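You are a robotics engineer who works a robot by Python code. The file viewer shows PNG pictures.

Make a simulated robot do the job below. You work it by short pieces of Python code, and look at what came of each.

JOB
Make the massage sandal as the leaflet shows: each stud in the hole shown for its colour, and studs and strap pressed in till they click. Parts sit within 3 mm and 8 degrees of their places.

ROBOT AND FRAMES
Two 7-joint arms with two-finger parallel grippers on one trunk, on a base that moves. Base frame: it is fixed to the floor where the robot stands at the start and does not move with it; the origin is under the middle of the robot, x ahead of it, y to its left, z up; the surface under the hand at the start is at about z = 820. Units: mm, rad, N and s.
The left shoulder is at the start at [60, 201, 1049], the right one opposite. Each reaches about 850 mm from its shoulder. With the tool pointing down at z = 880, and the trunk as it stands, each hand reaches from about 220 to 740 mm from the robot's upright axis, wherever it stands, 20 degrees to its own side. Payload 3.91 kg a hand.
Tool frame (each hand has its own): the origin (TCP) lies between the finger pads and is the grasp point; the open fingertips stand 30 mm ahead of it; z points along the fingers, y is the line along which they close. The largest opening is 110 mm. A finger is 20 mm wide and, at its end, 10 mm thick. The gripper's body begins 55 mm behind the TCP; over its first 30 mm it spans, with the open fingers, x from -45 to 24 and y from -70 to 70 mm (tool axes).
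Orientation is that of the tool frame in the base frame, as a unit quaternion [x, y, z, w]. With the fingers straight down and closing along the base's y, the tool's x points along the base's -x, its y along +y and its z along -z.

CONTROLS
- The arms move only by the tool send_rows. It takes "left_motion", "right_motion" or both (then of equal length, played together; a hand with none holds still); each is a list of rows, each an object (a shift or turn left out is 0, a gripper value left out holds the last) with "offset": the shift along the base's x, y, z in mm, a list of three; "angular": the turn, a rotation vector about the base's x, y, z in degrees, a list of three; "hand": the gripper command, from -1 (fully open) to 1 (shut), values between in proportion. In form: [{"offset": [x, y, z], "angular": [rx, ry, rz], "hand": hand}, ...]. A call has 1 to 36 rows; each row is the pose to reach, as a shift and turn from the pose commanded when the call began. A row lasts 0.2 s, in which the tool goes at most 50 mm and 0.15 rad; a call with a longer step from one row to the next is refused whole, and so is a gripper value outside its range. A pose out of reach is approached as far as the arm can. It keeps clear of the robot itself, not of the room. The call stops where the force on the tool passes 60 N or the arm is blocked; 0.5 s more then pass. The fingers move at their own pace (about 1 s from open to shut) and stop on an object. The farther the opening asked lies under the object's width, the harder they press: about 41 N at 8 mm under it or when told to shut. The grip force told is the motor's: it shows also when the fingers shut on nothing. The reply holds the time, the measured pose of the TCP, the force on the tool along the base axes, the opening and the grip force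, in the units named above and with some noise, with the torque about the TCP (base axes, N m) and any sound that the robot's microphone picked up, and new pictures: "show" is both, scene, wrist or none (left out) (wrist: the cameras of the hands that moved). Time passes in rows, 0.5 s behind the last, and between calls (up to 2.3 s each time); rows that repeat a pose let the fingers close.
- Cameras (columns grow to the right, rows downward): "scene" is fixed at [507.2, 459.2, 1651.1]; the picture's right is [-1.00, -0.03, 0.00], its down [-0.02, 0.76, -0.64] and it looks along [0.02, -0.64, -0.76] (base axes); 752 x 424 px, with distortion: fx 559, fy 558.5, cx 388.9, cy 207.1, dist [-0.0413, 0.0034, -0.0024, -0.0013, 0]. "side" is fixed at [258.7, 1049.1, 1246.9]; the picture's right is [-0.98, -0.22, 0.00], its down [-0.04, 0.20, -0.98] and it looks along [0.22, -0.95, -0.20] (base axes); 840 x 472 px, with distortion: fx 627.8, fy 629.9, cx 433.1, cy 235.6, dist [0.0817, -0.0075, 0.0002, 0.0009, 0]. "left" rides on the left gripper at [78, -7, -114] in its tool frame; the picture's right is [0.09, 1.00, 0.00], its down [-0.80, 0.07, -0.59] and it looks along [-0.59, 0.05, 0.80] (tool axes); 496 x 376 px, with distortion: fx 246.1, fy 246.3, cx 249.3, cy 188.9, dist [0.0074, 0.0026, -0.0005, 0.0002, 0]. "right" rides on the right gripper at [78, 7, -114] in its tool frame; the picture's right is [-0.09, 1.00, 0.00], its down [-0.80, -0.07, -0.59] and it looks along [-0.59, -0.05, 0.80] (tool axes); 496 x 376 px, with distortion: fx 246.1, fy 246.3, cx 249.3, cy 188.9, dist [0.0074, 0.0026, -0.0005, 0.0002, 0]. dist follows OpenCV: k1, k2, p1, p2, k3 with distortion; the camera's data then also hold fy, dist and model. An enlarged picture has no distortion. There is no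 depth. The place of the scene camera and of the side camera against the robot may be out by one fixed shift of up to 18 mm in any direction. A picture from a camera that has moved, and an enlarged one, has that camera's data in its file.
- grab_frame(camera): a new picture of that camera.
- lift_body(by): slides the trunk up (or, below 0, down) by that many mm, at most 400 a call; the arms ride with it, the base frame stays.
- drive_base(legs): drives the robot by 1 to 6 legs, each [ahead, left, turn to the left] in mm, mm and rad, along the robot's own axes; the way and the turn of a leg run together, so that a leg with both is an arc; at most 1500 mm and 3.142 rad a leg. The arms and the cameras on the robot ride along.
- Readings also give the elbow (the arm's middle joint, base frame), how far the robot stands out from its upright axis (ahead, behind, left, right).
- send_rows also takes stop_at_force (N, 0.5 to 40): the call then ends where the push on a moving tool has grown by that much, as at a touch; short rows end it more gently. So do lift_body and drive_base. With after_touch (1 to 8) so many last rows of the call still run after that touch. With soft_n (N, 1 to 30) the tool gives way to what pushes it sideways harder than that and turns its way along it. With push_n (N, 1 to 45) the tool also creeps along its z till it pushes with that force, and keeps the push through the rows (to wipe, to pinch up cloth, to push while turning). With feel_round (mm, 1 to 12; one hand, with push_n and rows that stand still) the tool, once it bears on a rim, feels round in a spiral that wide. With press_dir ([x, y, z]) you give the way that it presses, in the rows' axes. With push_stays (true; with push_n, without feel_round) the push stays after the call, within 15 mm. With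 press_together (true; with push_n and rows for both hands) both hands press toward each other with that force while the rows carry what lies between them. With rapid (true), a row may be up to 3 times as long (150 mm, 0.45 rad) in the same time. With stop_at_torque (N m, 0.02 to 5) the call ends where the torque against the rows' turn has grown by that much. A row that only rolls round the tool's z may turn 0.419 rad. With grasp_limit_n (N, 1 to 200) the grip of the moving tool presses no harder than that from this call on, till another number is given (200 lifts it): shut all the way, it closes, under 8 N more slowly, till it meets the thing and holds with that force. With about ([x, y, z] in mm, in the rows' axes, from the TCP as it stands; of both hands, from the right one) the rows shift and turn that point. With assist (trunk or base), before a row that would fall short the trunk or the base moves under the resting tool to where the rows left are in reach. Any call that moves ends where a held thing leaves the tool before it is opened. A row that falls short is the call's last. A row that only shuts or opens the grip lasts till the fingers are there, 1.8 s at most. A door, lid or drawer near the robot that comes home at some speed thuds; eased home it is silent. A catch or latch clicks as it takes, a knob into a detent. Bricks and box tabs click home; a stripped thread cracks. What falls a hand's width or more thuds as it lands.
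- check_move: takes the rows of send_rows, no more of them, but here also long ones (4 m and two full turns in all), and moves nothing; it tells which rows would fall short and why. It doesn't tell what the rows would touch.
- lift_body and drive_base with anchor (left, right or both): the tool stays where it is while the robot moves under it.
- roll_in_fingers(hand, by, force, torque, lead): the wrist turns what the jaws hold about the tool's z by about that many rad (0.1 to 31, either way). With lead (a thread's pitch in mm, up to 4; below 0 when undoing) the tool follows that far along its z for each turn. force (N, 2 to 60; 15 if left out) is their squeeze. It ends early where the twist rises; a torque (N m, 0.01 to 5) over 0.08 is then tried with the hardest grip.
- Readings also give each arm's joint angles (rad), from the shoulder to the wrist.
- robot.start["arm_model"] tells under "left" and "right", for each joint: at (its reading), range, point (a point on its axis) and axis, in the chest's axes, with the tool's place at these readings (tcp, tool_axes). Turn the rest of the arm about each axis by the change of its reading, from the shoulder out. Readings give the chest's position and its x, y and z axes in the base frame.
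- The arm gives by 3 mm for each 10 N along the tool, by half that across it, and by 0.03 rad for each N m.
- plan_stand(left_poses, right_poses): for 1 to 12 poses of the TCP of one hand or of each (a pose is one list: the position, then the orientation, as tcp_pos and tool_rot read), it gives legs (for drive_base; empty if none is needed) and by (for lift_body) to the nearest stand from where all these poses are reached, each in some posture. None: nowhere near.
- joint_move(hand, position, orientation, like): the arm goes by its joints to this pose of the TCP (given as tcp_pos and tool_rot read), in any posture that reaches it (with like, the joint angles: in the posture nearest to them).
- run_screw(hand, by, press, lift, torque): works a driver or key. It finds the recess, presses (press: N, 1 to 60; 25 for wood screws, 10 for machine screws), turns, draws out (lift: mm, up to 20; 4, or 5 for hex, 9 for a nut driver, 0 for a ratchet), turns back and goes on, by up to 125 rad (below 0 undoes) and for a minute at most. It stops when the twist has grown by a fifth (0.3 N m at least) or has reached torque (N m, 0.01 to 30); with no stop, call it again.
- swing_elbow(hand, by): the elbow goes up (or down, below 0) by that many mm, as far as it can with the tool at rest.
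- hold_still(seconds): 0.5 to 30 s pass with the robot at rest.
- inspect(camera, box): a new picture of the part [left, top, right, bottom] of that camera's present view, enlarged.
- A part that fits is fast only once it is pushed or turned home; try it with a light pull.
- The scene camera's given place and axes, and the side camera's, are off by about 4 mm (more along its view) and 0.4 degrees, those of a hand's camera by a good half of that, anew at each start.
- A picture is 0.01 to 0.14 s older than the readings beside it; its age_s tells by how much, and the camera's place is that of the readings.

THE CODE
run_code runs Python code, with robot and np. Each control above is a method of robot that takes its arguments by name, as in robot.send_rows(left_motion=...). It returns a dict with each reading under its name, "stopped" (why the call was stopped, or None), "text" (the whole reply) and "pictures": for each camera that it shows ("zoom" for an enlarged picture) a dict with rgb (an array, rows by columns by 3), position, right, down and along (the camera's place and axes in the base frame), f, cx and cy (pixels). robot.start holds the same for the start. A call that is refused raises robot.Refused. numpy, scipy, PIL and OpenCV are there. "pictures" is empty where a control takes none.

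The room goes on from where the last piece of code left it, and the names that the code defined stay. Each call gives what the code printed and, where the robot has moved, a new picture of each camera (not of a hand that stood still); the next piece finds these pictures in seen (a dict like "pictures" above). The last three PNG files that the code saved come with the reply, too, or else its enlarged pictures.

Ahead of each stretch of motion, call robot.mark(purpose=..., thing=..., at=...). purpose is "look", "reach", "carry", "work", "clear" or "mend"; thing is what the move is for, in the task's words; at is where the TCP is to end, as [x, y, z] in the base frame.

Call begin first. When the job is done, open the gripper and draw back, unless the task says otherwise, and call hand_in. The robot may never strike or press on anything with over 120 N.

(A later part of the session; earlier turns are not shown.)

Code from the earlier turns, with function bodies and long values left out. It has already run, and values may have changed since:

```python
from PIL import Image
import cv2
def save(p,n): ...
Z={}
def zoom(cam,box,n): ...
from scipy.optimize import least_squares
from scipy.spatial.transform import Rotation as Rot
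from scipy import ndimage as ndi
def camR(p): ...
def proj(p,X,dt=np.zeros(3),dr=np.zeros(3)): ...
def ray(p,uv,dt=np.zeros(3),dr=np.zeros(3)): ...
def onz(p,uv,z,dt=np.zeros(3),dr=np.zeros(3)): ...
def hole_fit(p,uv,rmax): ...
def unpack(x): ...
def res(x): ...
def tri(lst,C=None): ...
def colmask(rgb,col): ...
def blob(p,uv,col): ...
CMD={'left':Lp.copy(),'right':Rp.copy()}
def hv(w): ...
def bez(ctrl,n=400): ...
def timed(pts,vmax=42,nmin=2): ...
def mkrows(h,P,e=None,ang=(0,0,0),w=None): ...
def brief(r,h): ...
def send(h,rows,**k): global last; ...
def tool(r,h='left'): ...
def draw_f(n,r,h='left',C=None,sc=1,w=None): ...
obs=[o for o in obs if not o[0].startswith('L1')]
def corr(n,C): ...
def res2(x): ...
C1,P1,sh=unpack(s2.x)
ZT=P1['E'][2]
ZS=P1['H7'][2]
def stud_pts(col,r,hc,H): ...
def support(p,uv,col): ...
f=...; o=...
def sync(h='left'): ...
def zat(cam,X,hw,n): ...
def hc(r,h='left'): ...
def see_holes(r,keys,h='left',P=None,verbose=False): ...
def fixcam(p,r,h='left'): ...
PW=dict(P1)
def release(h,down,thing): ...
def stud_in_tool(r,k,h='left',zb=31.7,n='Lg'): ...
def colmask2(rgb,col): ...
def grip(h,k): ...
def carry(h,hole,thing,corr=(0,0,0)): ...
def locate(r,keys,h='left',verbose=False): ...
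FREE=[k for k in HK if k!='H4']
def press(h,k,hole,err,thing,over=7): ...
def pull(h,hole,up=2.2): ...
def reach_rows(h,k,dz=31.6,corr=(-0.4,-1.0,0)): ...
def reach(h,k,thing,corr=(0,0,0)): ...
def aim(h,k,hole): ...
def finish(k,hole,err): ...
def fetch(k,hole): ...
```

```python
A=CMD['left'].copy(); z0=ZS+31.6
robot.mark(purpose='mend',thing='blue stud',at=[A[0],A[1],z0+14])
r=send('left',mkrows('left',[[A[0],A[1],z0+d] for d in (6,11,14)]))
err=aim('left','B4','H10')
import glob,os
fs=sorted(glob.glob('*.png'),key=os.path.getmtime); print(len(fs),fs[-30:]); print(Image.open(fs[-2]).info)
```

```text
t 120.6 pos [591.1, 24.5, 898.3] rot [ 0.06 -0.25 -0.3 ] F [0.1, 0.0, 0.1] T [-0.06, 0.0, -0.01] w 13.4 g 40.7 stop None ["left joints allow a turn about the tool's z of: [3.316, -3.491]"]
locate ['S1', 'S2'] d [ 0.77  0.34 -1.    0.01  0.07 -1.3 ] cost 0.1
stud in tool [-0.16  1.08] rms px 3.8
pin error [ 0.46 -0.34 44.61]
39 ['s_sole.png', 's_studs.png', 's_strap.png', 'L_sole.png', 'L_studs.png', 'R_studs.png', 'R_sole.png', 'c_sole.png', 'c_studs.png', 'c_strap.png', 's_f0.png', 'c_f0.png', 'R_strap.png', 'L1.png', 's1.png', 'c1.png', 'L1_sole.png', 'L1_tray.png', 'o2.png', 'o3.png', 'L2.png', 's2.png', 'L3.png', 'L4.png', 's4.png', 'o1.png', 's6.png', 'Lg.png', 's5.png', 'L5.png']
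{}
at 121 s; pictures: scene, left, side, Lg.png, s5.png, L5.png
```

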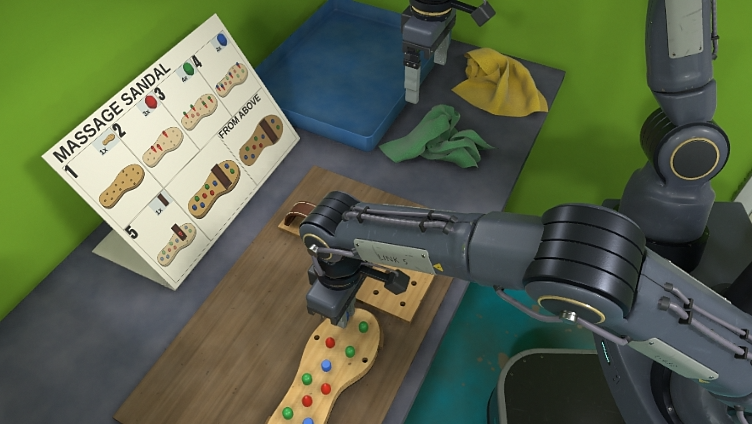

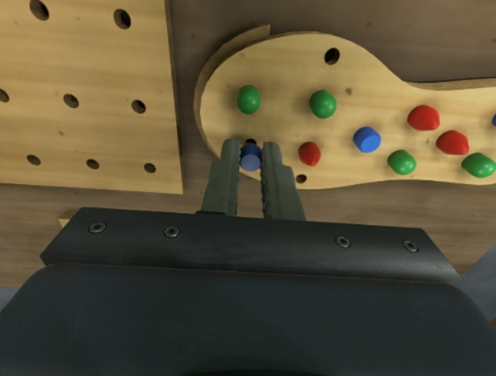

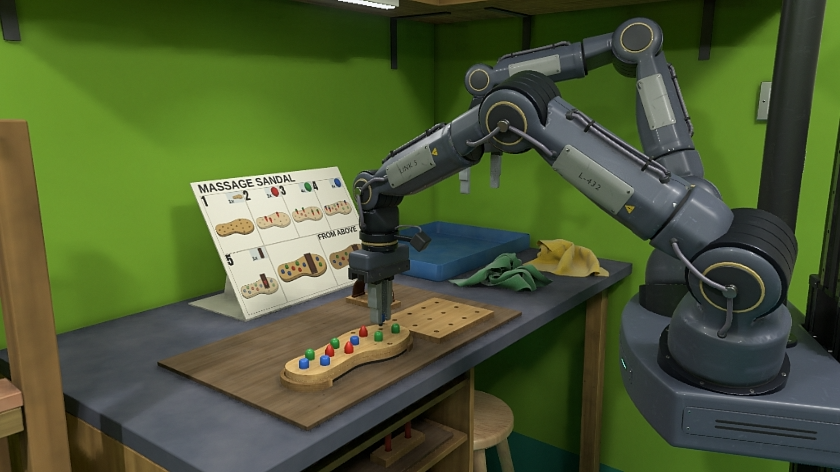

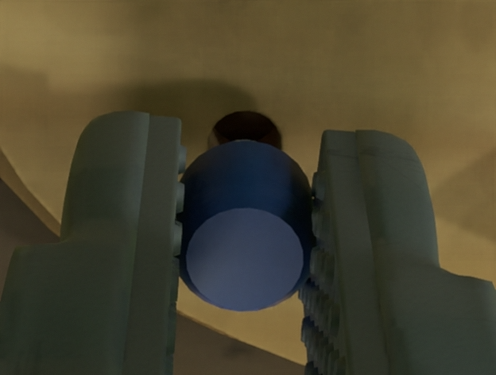

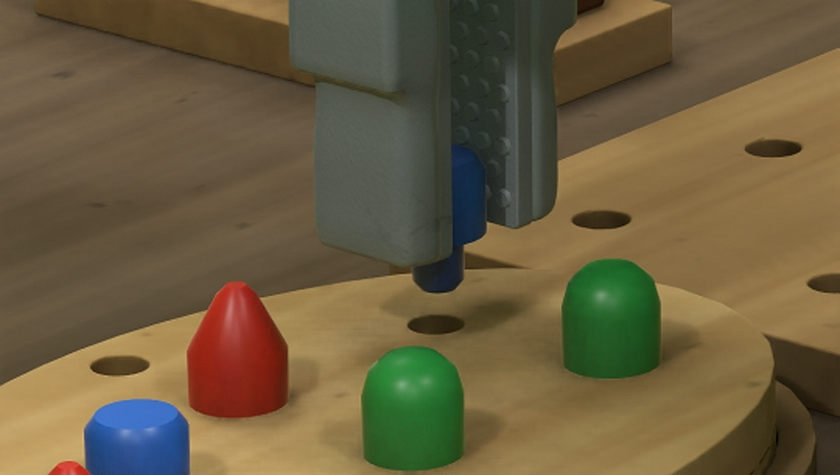

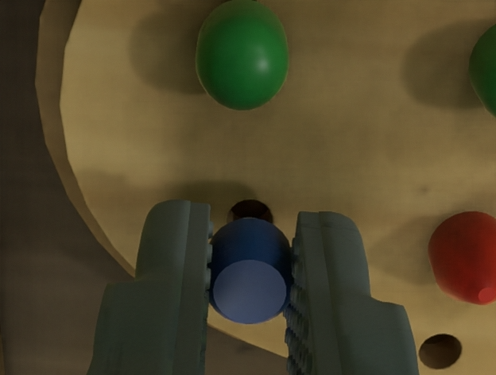

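```python
ok=press('left','B4','H10',np.array([0,0,0.]),'blue stud',over=10.5); print(ok); zat('side',PW['H10']+[0,0,12],36,'s5')
if ok: r=pull('left','H10',up=3.0)
```

```text
t 122.4 pos [591.6, 24.4, 884.0] rot [ 0.02 -0.47 -0.3 ] F [-2.6, 3.0, 18.2] T [0.03, 0.11, 0.0] w 13.4 g 40.7 stop None ["left joints allow a turn about the tool's z of: [3.316, -3.491]", 'heard: snap']
True
locate ['S1', 'S2'] d [ 0.7   0.46 -1.55 -0.03  0.13 -0.61] cost 0.5
t 123.3 pos [591.8, 25.0, 887.8] rot [ 0.06 -0.25 -0.3 ] F [0.5, 0.0, 0.4] T [0.0, 0.01, 0.0] w 13.4 g 40.8 stop None ["left joints allow a turn about the tool's z of: [3.316, -3.491]", 'heard: pop']
locate ['S1', 'S2'] d [ 0.73  0.19 -0.27  0.05 -0.06 -1.51] cost 0.3
height over sole: pressed 29.75 pulled 34.83
at 123 s; pictures: scene, left, side, s5.png, s6.png
```

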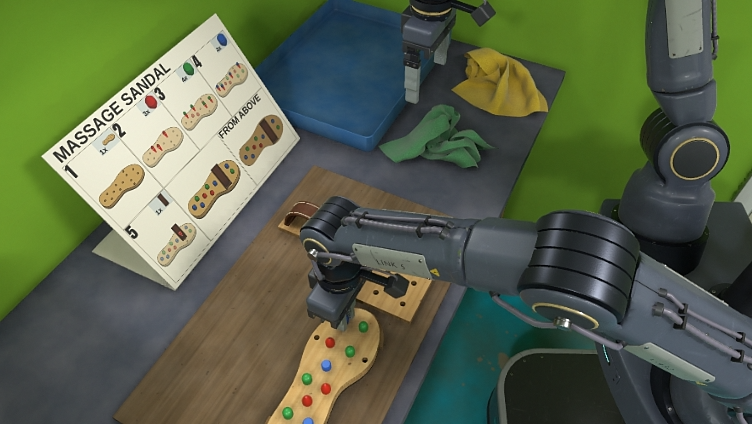

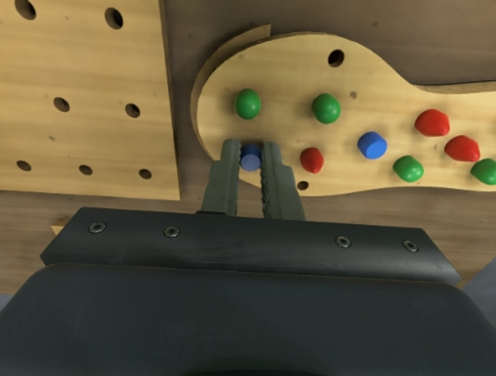

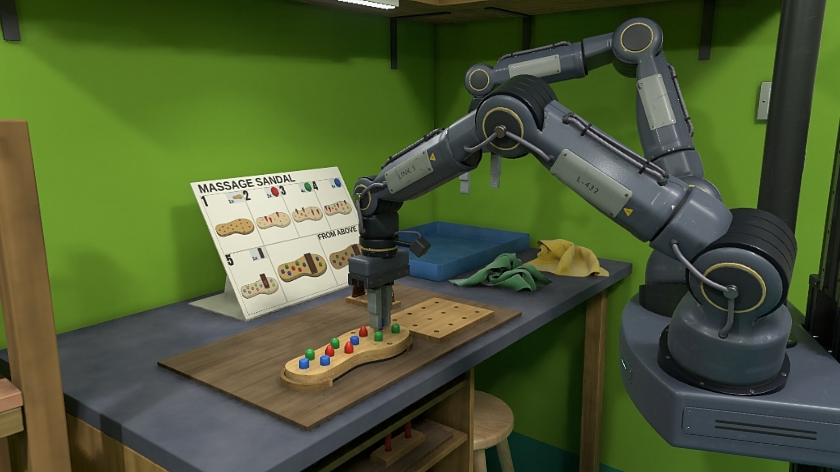

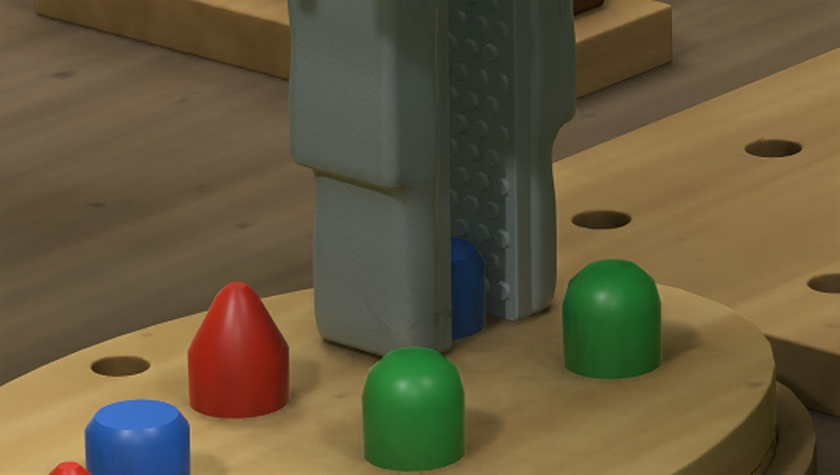

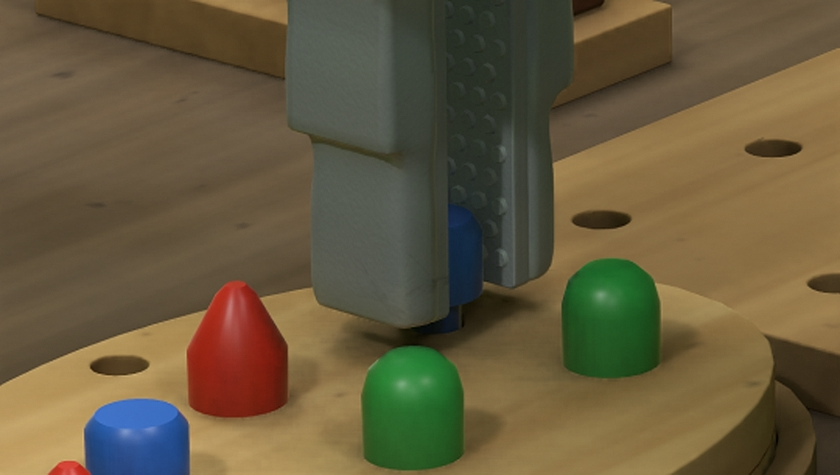

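```python
A=CMD['left'].copy(); z0=ZS+31.6
robot.mark(purpose='mend',thing='blue stud',at=[A[0],A[1],z0])
r=send('left',mkrows('left',[[A[0],A[1],z0+d] for d in (7,11,13)]))
r=send('left',mkrows('left',[[A[0],A[1],z0+d] for d in (10,6.5,3,-0.5,-4,-7.5)]),stop_at_force=26); assert 'snap' in r['text']
r=send('left',mkrows('left',[[A[0],A[1],z0+d] for d in (-2.5,-2.5)],w=[None,20])); assert 'pop' not in r['text']
zat('side',PW['H10']+[0,0,12],36,'s5'); stud_in_tool(last,'B4',zb=30.3)
```

```text
t 124.1 pos [591.8, 25.1, 896.3] rot [ 0.06 -0.25 -0.3 ] F [-0.6, 0.3, 0.1] T [-0.01, 0.0, -0.01] w 13.4 g 40.7 stop None ["left joints allow a turn about the tool's z of: [3.316, -3.491]"]
t 125.6 pos [591.5, 23.6, 884.1] rot [-0.07 -0.34 -0.3 ] F [-1.2, -0.6, 12.8] T [0.02, 0.07, -0.03] w 13.4 g 41.2 stop None ["left joints allow a turn about the tool's z of: [3.316, -3.491]", 'heard: snap']
t 126.5 pos [591.9, 24.0, 883.9] rot [ 0.06 -0.25 -0.3 ] F [1.2, 1.1, 2.1] T [0.01, -0.01, -0.02] w 20.3 g 0.0 stop None ["left joints allow a turn about the tool's z of: [3.316, -3.491]"]
stud in tool [0.69 0.37] rms px 3.3
at 127 s; pictures: scene, left, side, s5.png, Lg.png
```

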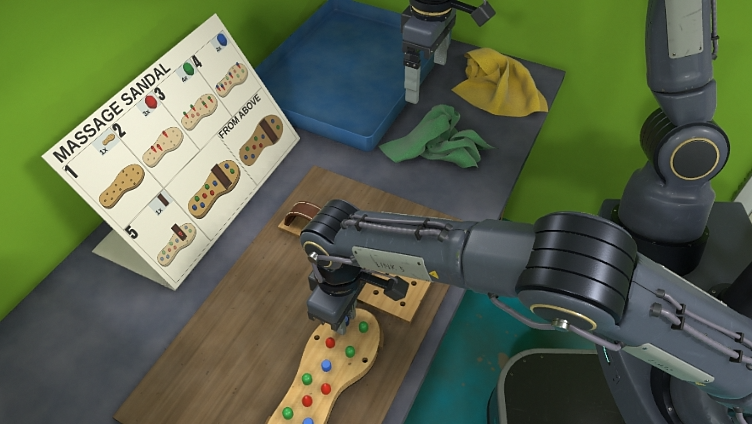

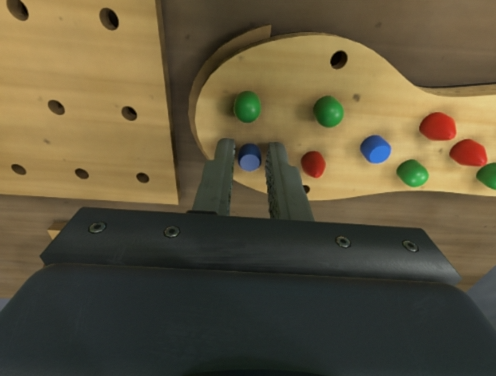

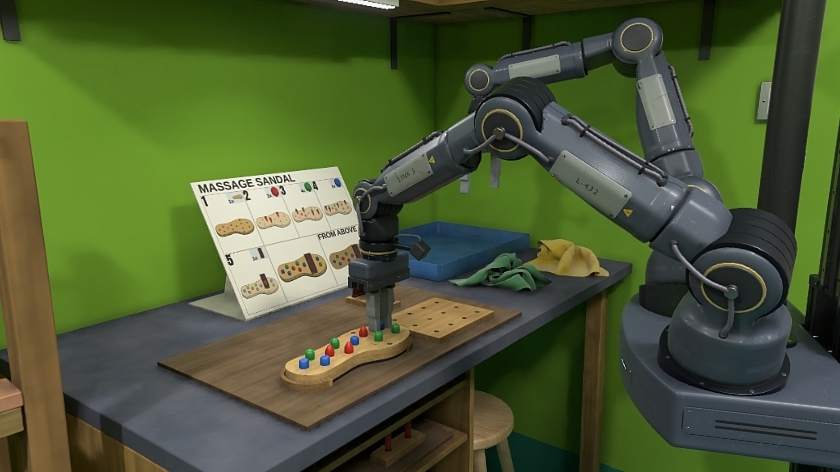

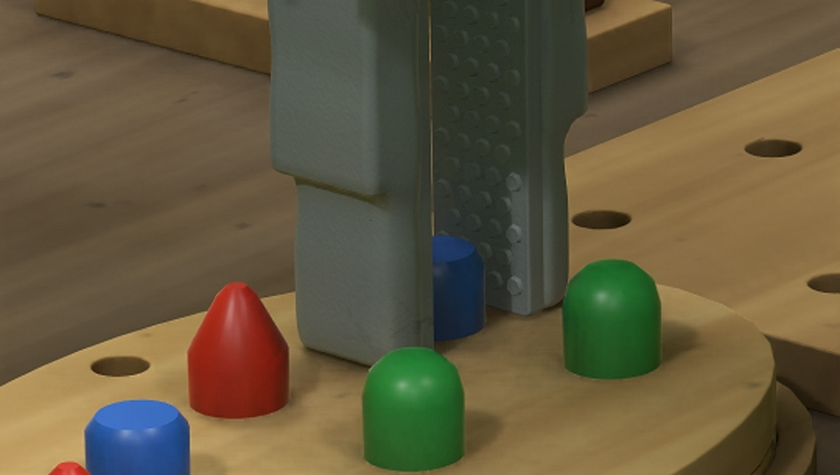

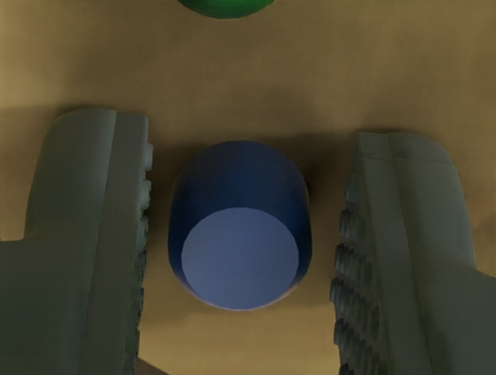

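```python
zg=z0+0.9
r=send('left',mkrows('left',[[A[0],A[1],zg]]*2,w=[None,0]))
robot.mark(purpose='work',thing='blue stud',at=[A[0],A[1],zg])
r=send('left',mkrows('left',[[A[0],A[1],zg+d] for d in (-3,-6,-8)]))
p5=zat('side',PW['H10']+[0,0,12],36,'s5'); t0=locate(last,FREE)
r=send('left',mkrows('left',[[A[0],A[1],zg+d] for d in (-3,0.5,2.0)]))
p6=zat('side',PW['H10']+[0,0,12],36,'s6'); t1=locate(last,FREE); print(t0[2]-ZS,t1[2]-ZS)
```

```text
t 127.2 pos [591.3, 25.6, 884.7] rot [ 0.06 -0.25 -0.3 ] F [0.0, 1.0, -0.6] T [0.05, 0.0, -0.02] w 13.1 g 40.8 stop None ["left joints allow a turn about the tool's z of: [3.316, -3.491]"]
t 128.0 pos [591.2, 25.6, 884.7] rot [ 0.04 -0.36 -0.3 ] F [-2.9, 1.3, 16.3] T [0.09, 0.08, 0.0] w 13.1 g 41.1 stop None ["left joints allow a turn about the tool's z of: [3.316, -3.491]"]
locate ['S1', 'S2'] d [ 0.87 -0.56 -0.65  0.02 -0.01 -1.13] cost 0.1
t 129.1 pos [590.9, 25.8, 887.7] rot [ 0.06 -0.25 -0.3 ] F [-0.4, -0.2, -0.8] T [0.0, 0.0, 0.02] w 13.1 g 41.0 stop None ["left joints allow a turn about the tool's z of: [3.316, -3.491]", 'heard: pop']
locate ['S1', 'S2'] d [ 1.17 -0.56 -1.11 -0.01  0.08 -0.98] cost 0.2
31.35933348494325 33.896606582365166
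at 129 s; pictures: scene, left, side, s5.png, s6.png
```

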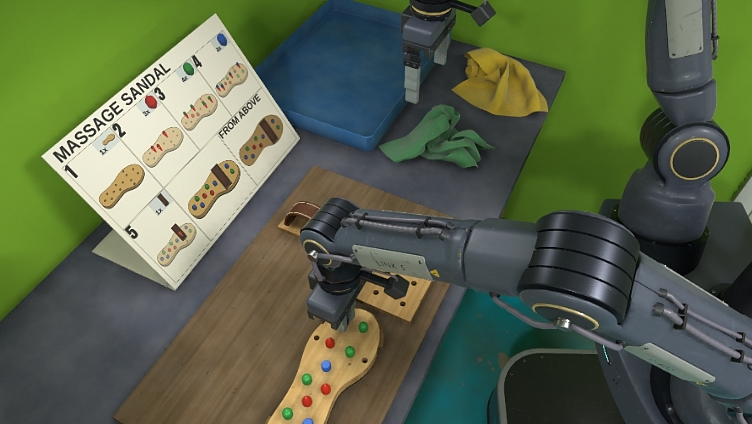

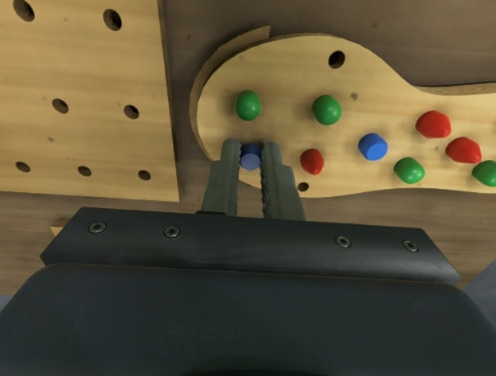

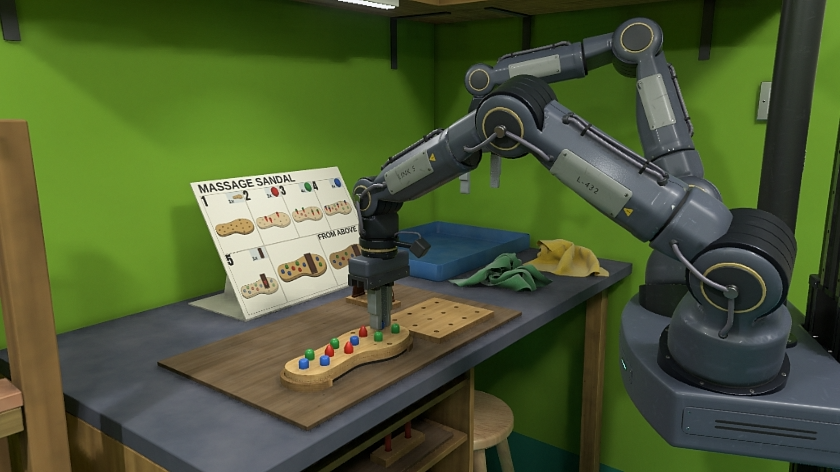

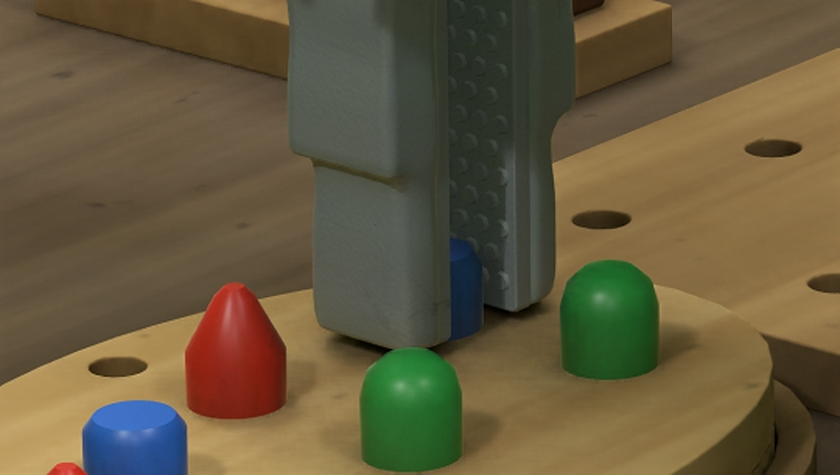

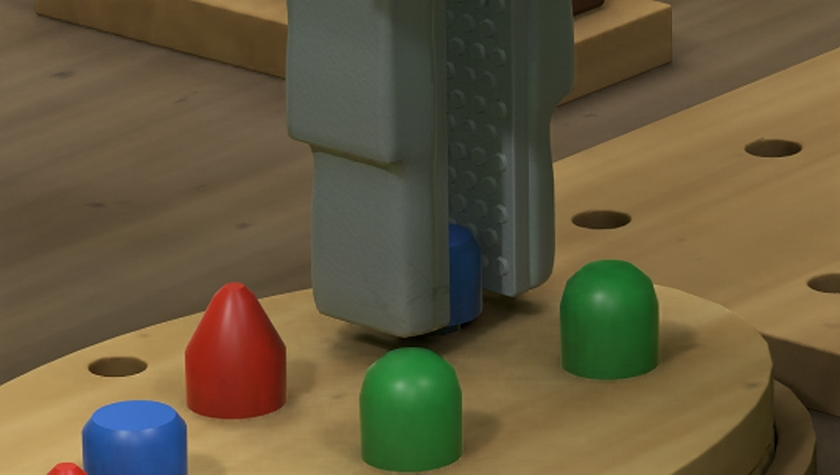

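```python
robot.mark(purpose='mend',thing='blue stud',at=[A[0],A[1],zg])
r=send('left',mkrows('left',[[A[0],A[1],zg+d] for d in (6,11,13)]))
r=send('left',mkrows('left',[[A[0]-0.3*(d<0),A[1],zg+d] for d in (10,6.5,3,-0.5,-4.5,-8.5,-12.5)]),stop_at_force=35); assert 'snap' in r['text']
p5=zat('side',PW['H10']+[0,0,12],36,'s5'); t0=locate(last,FREE); print(t0[2]-ZS); stud_in_tool(last,'B4')
zoom('left',[170,20,330,190],'L5')
```

```text
t 129.9 pos [592.0, 24.7, 897.7] rot [ 0.06 -0.25 -0.3 ] F [0.9, 0.6, 0.7] T [0.0, 0.0, -0.01] w 13.1 g 41.6 stop None ["left joints allow a turn about the tool's z of: [3.316, -3.491]"]
t 131.6 pos [592.0, 24.4, 885.1] rot [ 0.15 -0.38 -0.3 ] F [-4.2, 4.4, 25.6] T [0.15, 0.13, -0.02] w 13.1 g 40.6 stop None ["left joints allow a turn about the tool's z of: [3.316, -3.491]", 'heard: snap']
locate ['S1', 'S2'] d [ 0.01  0.54 -0.93 -0.    0.04 -0.32] cost 0.0
31.470320850489884
stud in tool [0.38 1.41] rms px 3.7
at 132 s; pictures: scene, side, s5.png, Lg.png, L5.png
```

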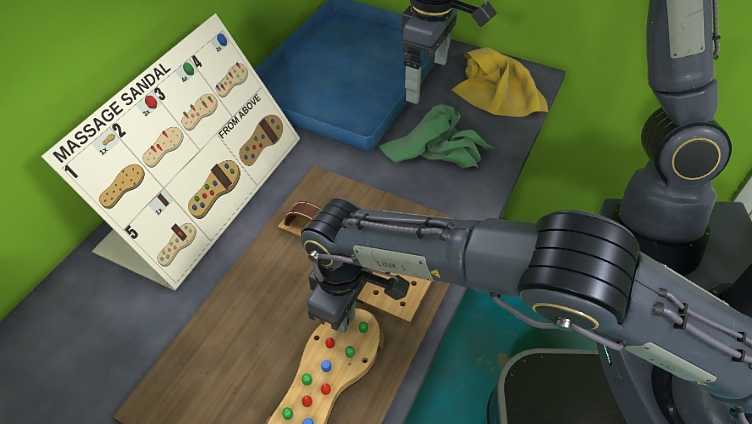

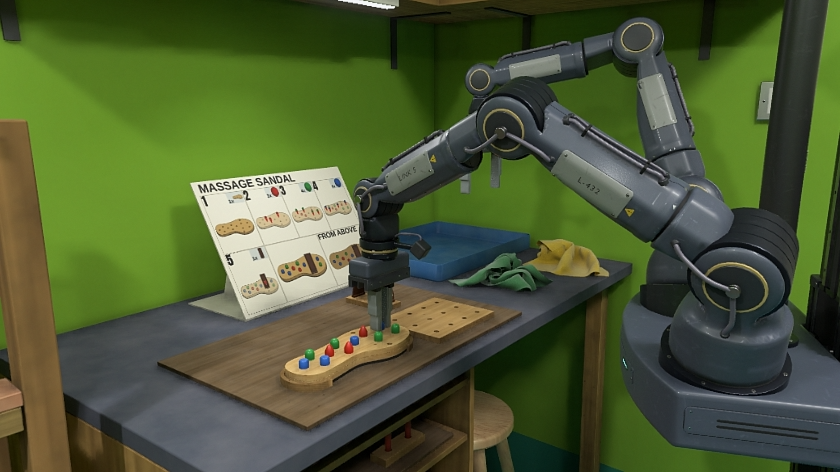

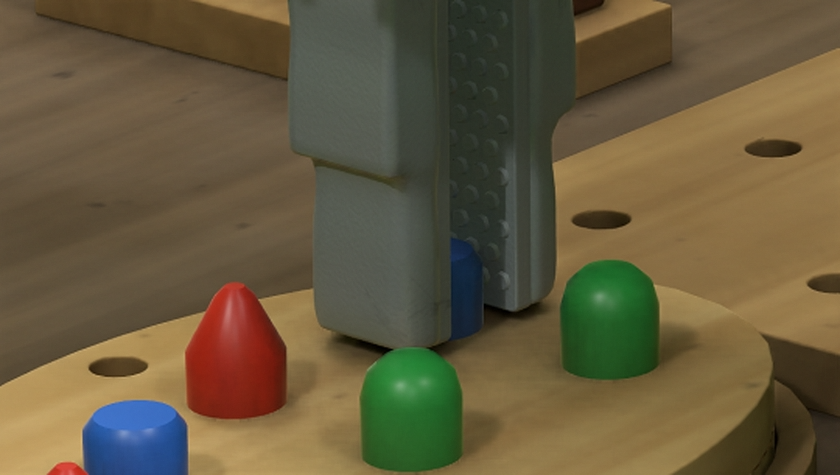

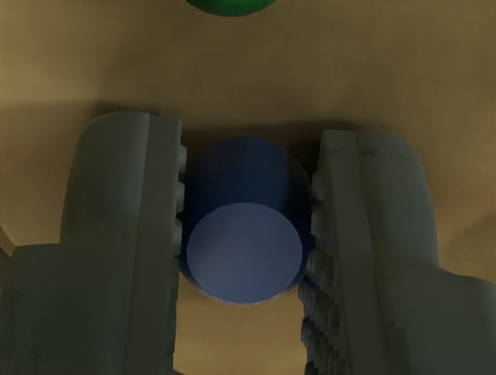

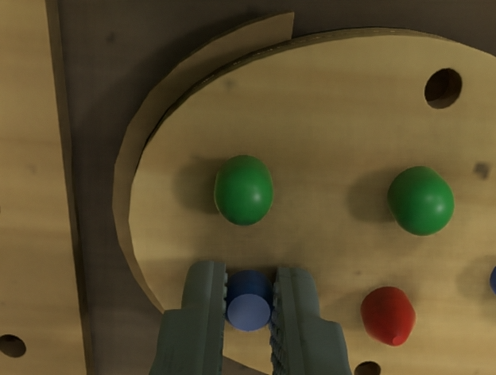

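```python
robot.mark(purpose='work',thing='blue stud',at=[A[0],A[1],zg])
r=send('left',mkrows('left',[[A[0],A[1],zg+d] for d in (-7,-3,-1,0,0,0)])); d=0
while r['left_force'][2]>-1.5 and 'pop' not in r['text'] and d<2.4:
    d+=0.5; r=send('left',mkrows('left',[[A[0],A[1],zg+d]]*3))
p6=zat('side',PW['H10']+[0,0,12],36,'s6'); t1=locate(last,FREE); print(d,t1[2]-ZS)
```

```text
t 132.9 pos [592.1, 24.5, 885.2] rot [ 0.06 -0.25 -0.3 ] F [-1.5, -1.0, -0.6] T [-0.01, -0.03, 0.0] w 13.1 g 41.6 stop None ["left joints allow a turn about the tool's z of: [3.316, -3.491]"]
t 133.6 pos [591.3, 24.9, 885.8] rot [ 0.06 -0.25 -0.3 ] F [0.5, 0.5, -1.8] T [0.0, -0.01, -0.03] w 13.1 g 41.0 stop None ["left joints allow a turn about the tool's z of: [3.316, -3.491]"]
locate ['S1', 'S2'] d [ 0.77  0.11 -1.49 -0.02  0.14 -1.18] cost 0.5
0.5 31.617232502595243
at 134 s; pictures: scene, side, s6.png
```

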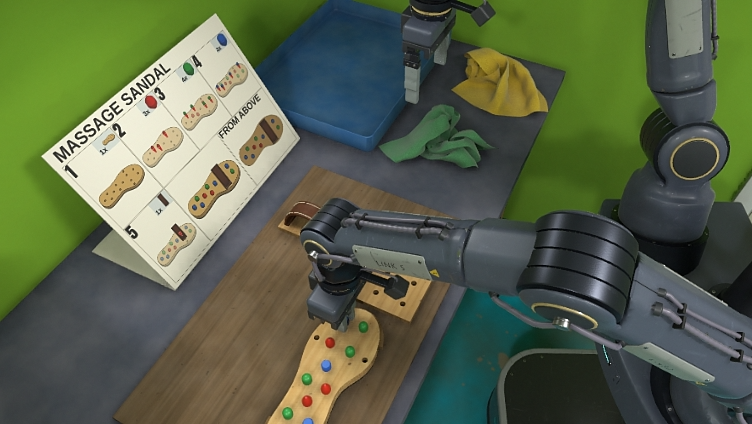

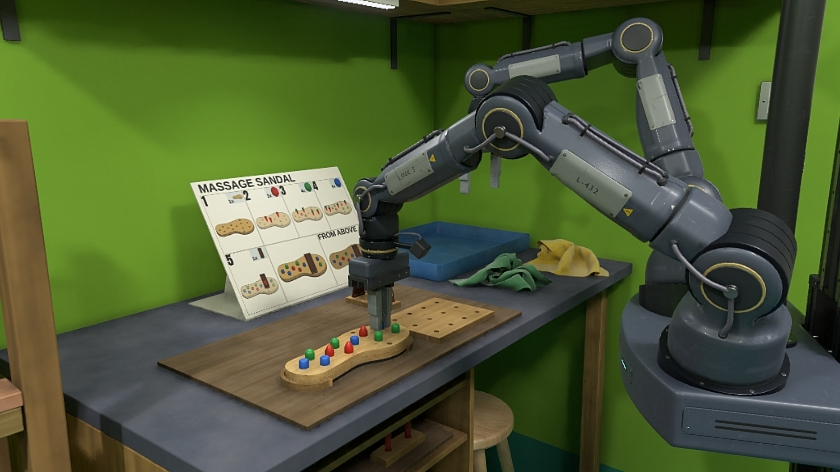

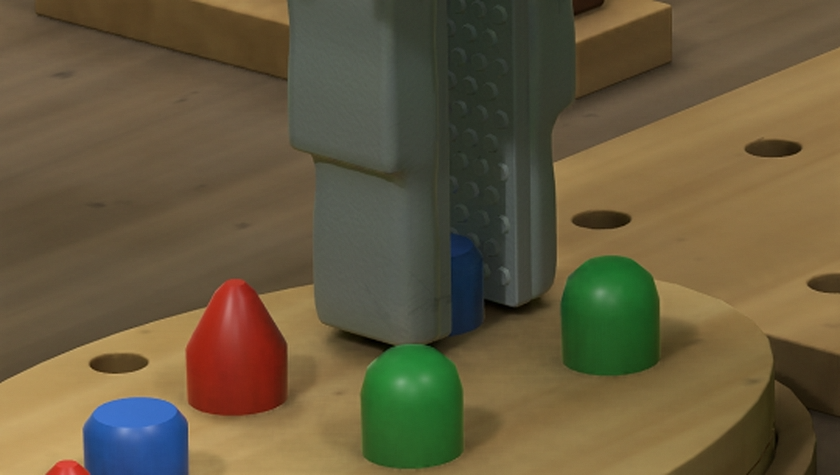

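```python
r=release('left',0.9,'blue stud'); assert 'pop' not in r['text']
zoom('right',[365,95,455,180],'R_strap2'); rR2=last
Z['R_strap2']=fixcam(Z['R_strap2'],last,'right')
def white(n,box):
    f=Z[n]['rgb'].astype(float); m=(f.min(2)>{'s':135,'c':150,'R':120}[n[0]])&(f[...,2]>0.72*f[...,0])
    brown=(f[...,0]>1.35*f[...,1])&(f[...,0]<150); near=ndi.binary_closing(brown,iterations=6)
    m&=near; ys,xs=np.nonzero(m); k=(xs>box[0])&(xs<box[2])&(ys>box[1])&(ys<box[3]); return np.stack([xs[k],ys[k]],1).astype(float)
W={'s_strap':white('s_strap',(300,40,620,320)),'c_strap':white('c_strap',(190,40,570,330)),'R_strap2':white('R_strap2',(0,0,496,376))}
from scipy.spatial import cKDTree
def curves(x,dr=0,w=None):
    cx,cy,yaw,a,hh,z0,ws=x; th=np.linspace(0,np.pi,1500); Rz=Rot.from_euler('z',yaw,degrees=True)
    return np.vstack([Rz.apply(np.stack([(a+dr)*np.cos(th),0*th+s*(w or ws)/2,(hh+dr)*np.sin(th)],1))+[cx,cy,ZT+z0] for s in (1,-1)])
def cc(n): return C1[n[0]] if n[0] in 'sc' else (np.zeros(3),np.zeros(3))
def f(x): return np.concatenate([cKDTree(proj(Z[n],curves(x),*cc(n))).query(W[n])[0] for n in ['s_strap','c_strap']])
o=least_squares(f,[670.3,-173.5,-24.4,45,45,3,26],loss='soft_l1',diff_step=1e-4); SX=o.x; print(SX,np.sqrt(np.mean(o.fun**2)),{k:len(v) for k,v in W.items()})
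for n in W:
    im=Z[n]['rgb'].copy()
    for u in proj(Z[n],curves(SX)[::20],*cc(n)): cv2.circle(im,(int(round(u[0])),int(round(u[1]))),1,(0,255,255),-1)
    for u in proj(Z[n],curves(SX,w=32)[::20],*cc(n)): cv2.circle(im,(int(round(u[0])),int(round(u[1]))),1,(255,0,255),-1)
    Image.fromarray(im).save('o_'+n+'.png')
```

```text
t 134.5 pos [591.3, 24.9, 885.8] rot [ 0.11 -0.02 -0.19] F [-0.1, 0.7, 0.1] T [-0.01, -0.02, -0.02] w 20.5 g 0.2 stop None ["left joints allow a turn about the tool's z of: [3.316, -3.491]"]
[ 670.34 -174.05  -24.24   43.53   40.84   11.04   25.93] 0.7831185028422462 {'s_strap': 1282, 'c_strap': 1579, 'R_strap2': 813}
at 135 s; pictures: scene, left, side, o_s_strap.png, o_c_strap.png, o_R_strap2.png
```

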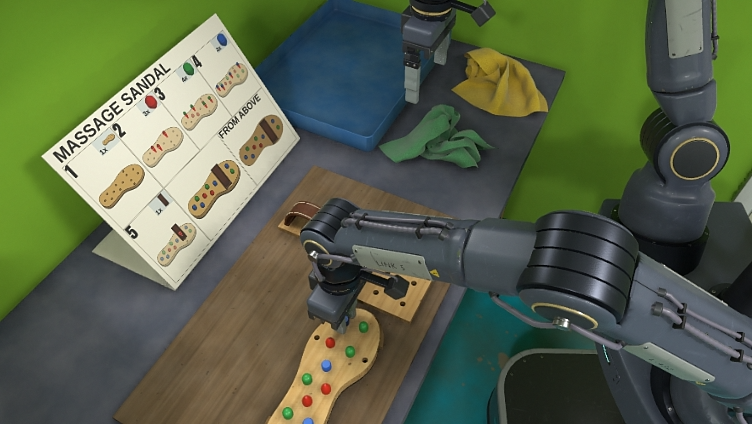

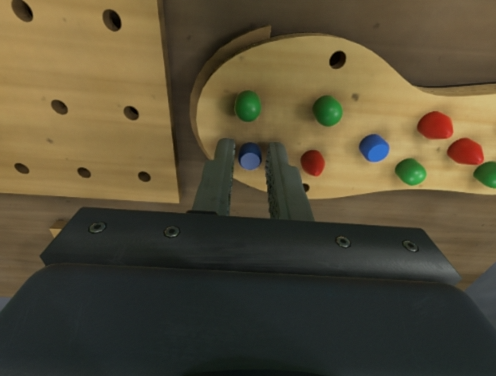

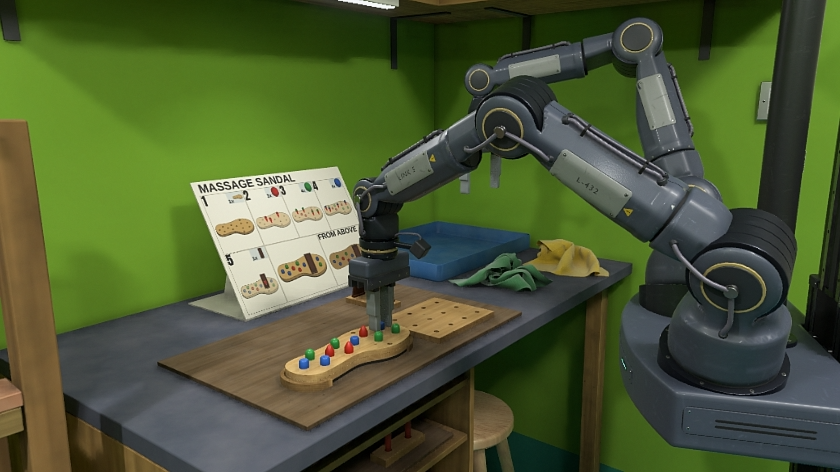

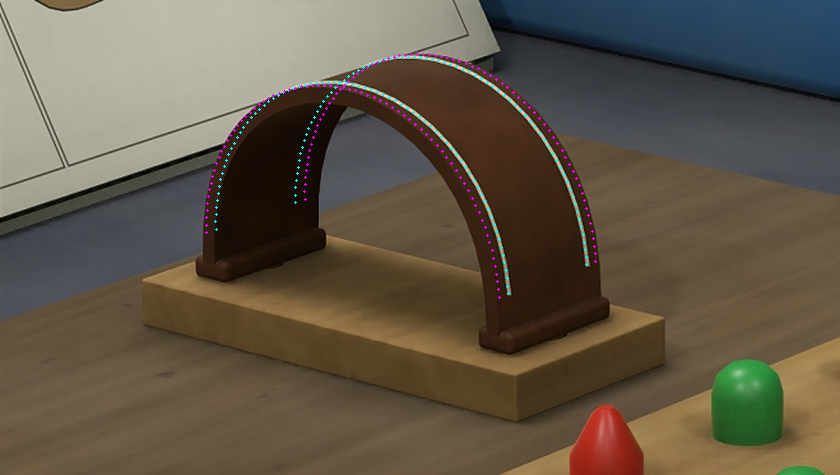

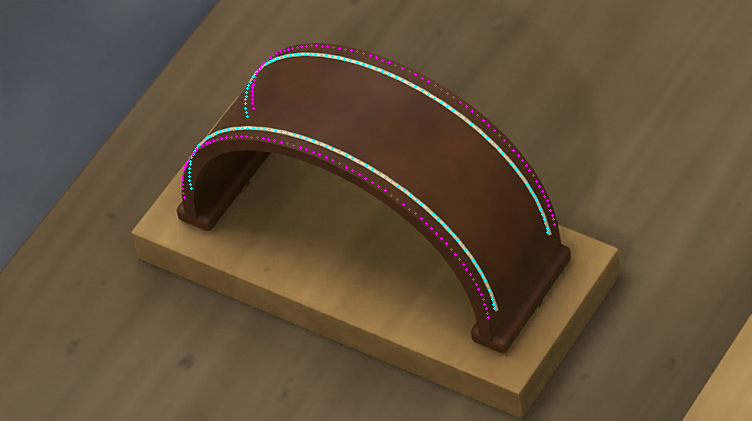

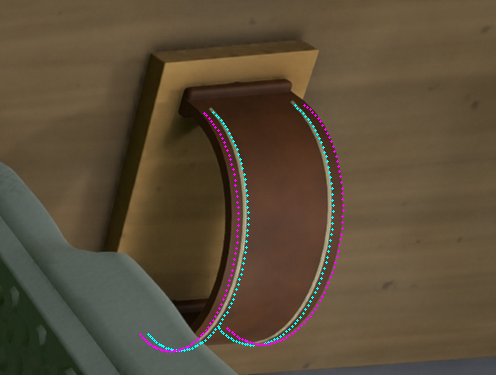

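```python
TS=np.array([SX[0],SX[1]-0.4,ZT+51.9+9]); A=CMD['left'].copy(); LW=np.array([400,260,1060.])
pl=np.vstack([np.linspace(A,A+[0,0,25],20),bez([A+[0,0,25],A+[0,0,110],LW+[60,-70,0],LW])]); PL,el=timed(pl,vmax=42)
B=CMD['right'].copy()
pr=np.vstack([bez([B,B*0.35+0.65*np.r_[TS[:2],B[2]],TS+[0,0,120],TS+[0,0,35]]),np.linspace(TS+[0,0,35],TS,20)]); PR,er=timed(pr,vmax=36)
n=max(len(PL),len(PR)); PL=np.vstack([PL]+[PL[-1:]]*(n-len(PL))); el=np.r_[el,[1]*(n-len(el))]; assert len(PR)==n
lr=mkrows('left',PL,w=[None if p[2]<A[2]+45 else 110 for p in PL]); rr=mkrows('right',PR,w=110+(50-110)*np.clip(er*1.5,0,1))
c=robot.check_move(left_motion=lr,right_motion=rr)['text']; print(c); assert c.startswith('every row')
robot.mark(purpose='reach',thing='strap',at=list(TS))
r=send('right',rr,left_motion=lr); CMD['left']=LW.copy(); rS0=r
Z['R3']=fixcam(zoom('right',[150,60,350,215],'R3'),r,'right'); zat('side',TS-[0,0,35],50,'s5'); zat('scene',P1['H7']-[0,10,0],100,'c5')
```

```text
every row is in reach
t 138.9 pos [669.4, -177.6, 901.9] rot [-0.05 -0.22  0.06] F [0.2, 0.4, -0.6] T [-0.03, 0.03, 0.0] w 49.9 g 0.1 stop None ["left joints allow a turn about the tool's z of: [2.793, -3.316]", "right joints allow a turn about the tool's z of: [2.618, -3.665]"]
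at 139 s; pictures: scene, right, left, side, R3.png, s5.png, c5.png
```

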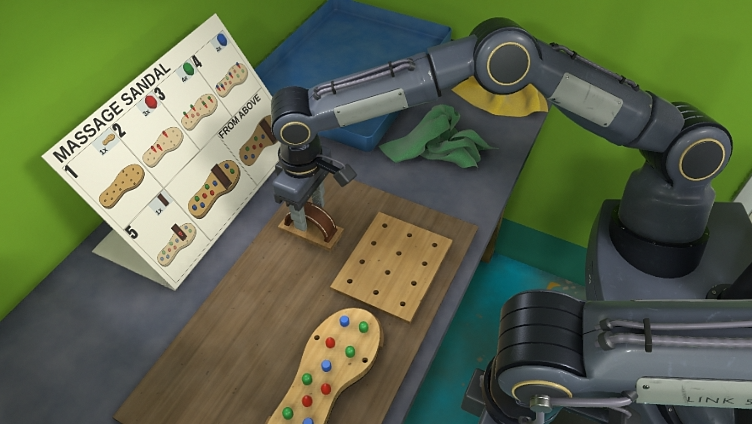

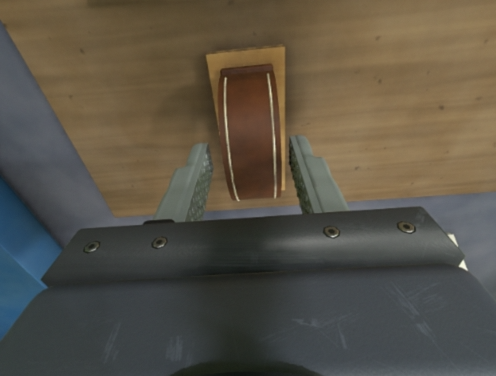

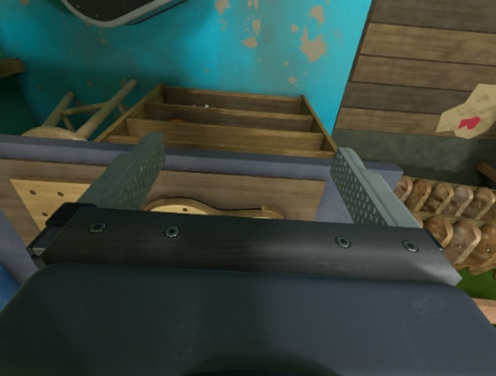

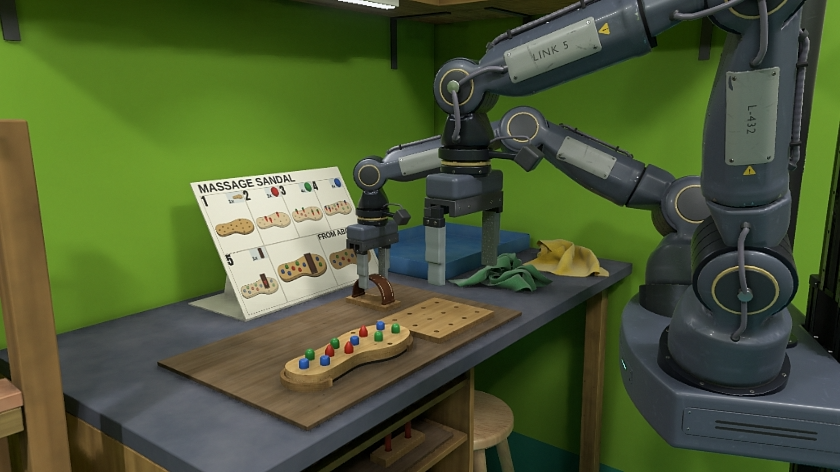

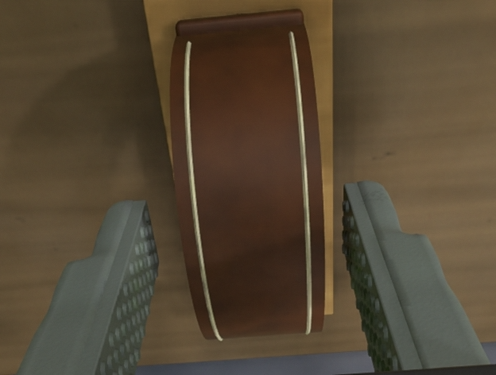

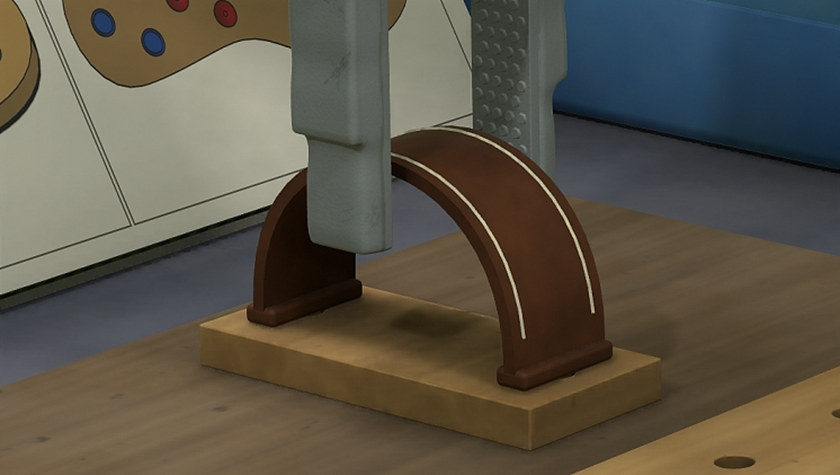

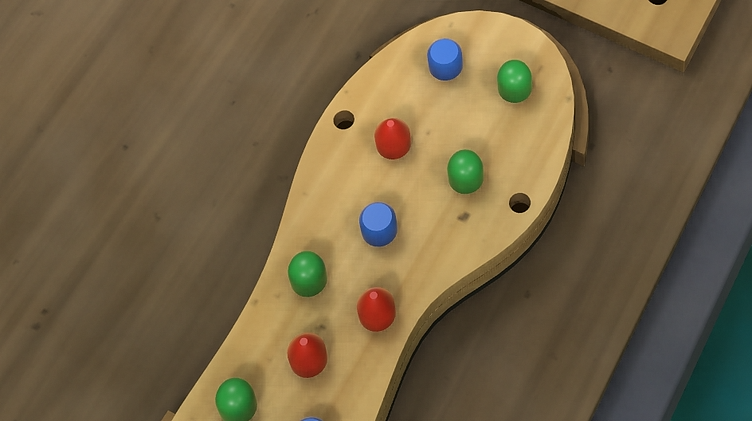

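```python
zat('side',(P1['S1']+P1['S2'])/2+[0,0,15],50,'s7'); zat('scene',(P1['S1']+P1['S2'])/2,62,'c7')
SH={}
for k in ['S1','S2']:
    c,ax=hole_fit(Z['c7'],proj(Z['c7'],P1[k],*C1['c']),30); X=onz(Z['c7'],c,ZS,*C1['c'])
    X0=onz(Z['c_sole'],[o[2] for o in obs if o[0]=='c_sole' and o[1]==k][0],ZS,*C1['c'])
    c2,ax2=hole_fit(Z['s7'],proj(Z['s7'],X,*C1['s']),30); SH[k]=P1[k]+X-X0
    print(k,X,X-X0,ax,c2-proj(Z['s7'],SH[k],*C1['s']),ax2)
d=SH['S1']-SH['S2']; SC=(SH['S1']+SH['S2'])/2; SY=np.degrees(np.arctan2(d[1],d[0])); print(SC,SY,np.linalg.norm(d))
def white2(p,thr):
    f=p['rgb'].astype(float); m=(f.min(2)>thr)&(f[...,2]>0.68*f[...,0])&(f[...,0]>=0.98*f[...,1])
    brown=(f[...,0]>1.35*f[...,1])&(f[...,0]<160); m&=ndi.binary_closing(brown,iterations=6); ys,xs=np.nonzero(m); return np.stack([xs,ys],1).astype(float)
CUR=curves([0,0,0,*SX[3:]])-[0,0,ZT]
def strap_pose(views,x0,prior=(0.3,0.3)):
    def f(x):
        X=Rot.from_euler('xyz',x[3:],degrees=True).apply(CUR)+x[:3]
        return np.concatenate([cKDTree(proj(p,X,*c)).query(w)[0]*np.sqrt(60/len(w)) for p,c,w in views]+[x[3:5]/np.array(prior)])
    o=least_squares(f,np.array(x0,float),loss='soft_l1',f_scale=0.6); return o.x,o.cost
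w=white2(Z['R3'],85); x,cst=strap_pose([(Z['R3'],(np.zeros(3),)*2,w)],[SX[0],SX[1],ZT,0,0,SX[2]]); t,R=tool(rS0,'right'); print(len(w),x,cst,R.T@(x[:3]-t))
Image.fromarray(draw_f('R3',rS0,'right',sc=2)).save('o1.png');Image.fromarray(draw_f('s5',rS0,'right',C=C1)).save('o2.png')
```

```text
S1 [632.1   52.55 852.7 ] [-0.99 -0.27  0.  ] (30.31556510925293, 34.448726654052734) [-0.46  0.1 ] (14.22964096069336, 42.93552017211914)
S2 [554.93  87.54 852.7 ] [-1.   -0.27  0.  ] (32.61254119873047, 34.73112869262695) [-0.54 -0.09] (16.28924560546875, 44.83280944824219)
[593.5   70.06 852.7 ] -24.325931813293785 84.74550016093018
2079 [ 669.82 -175.21  840.09   -0.04   -0.04  -24.26] 35.55903426869653 [ 0.84  2.3  61.81]
at 139 s; pictures: c7.png, o1.png, o2.png
```

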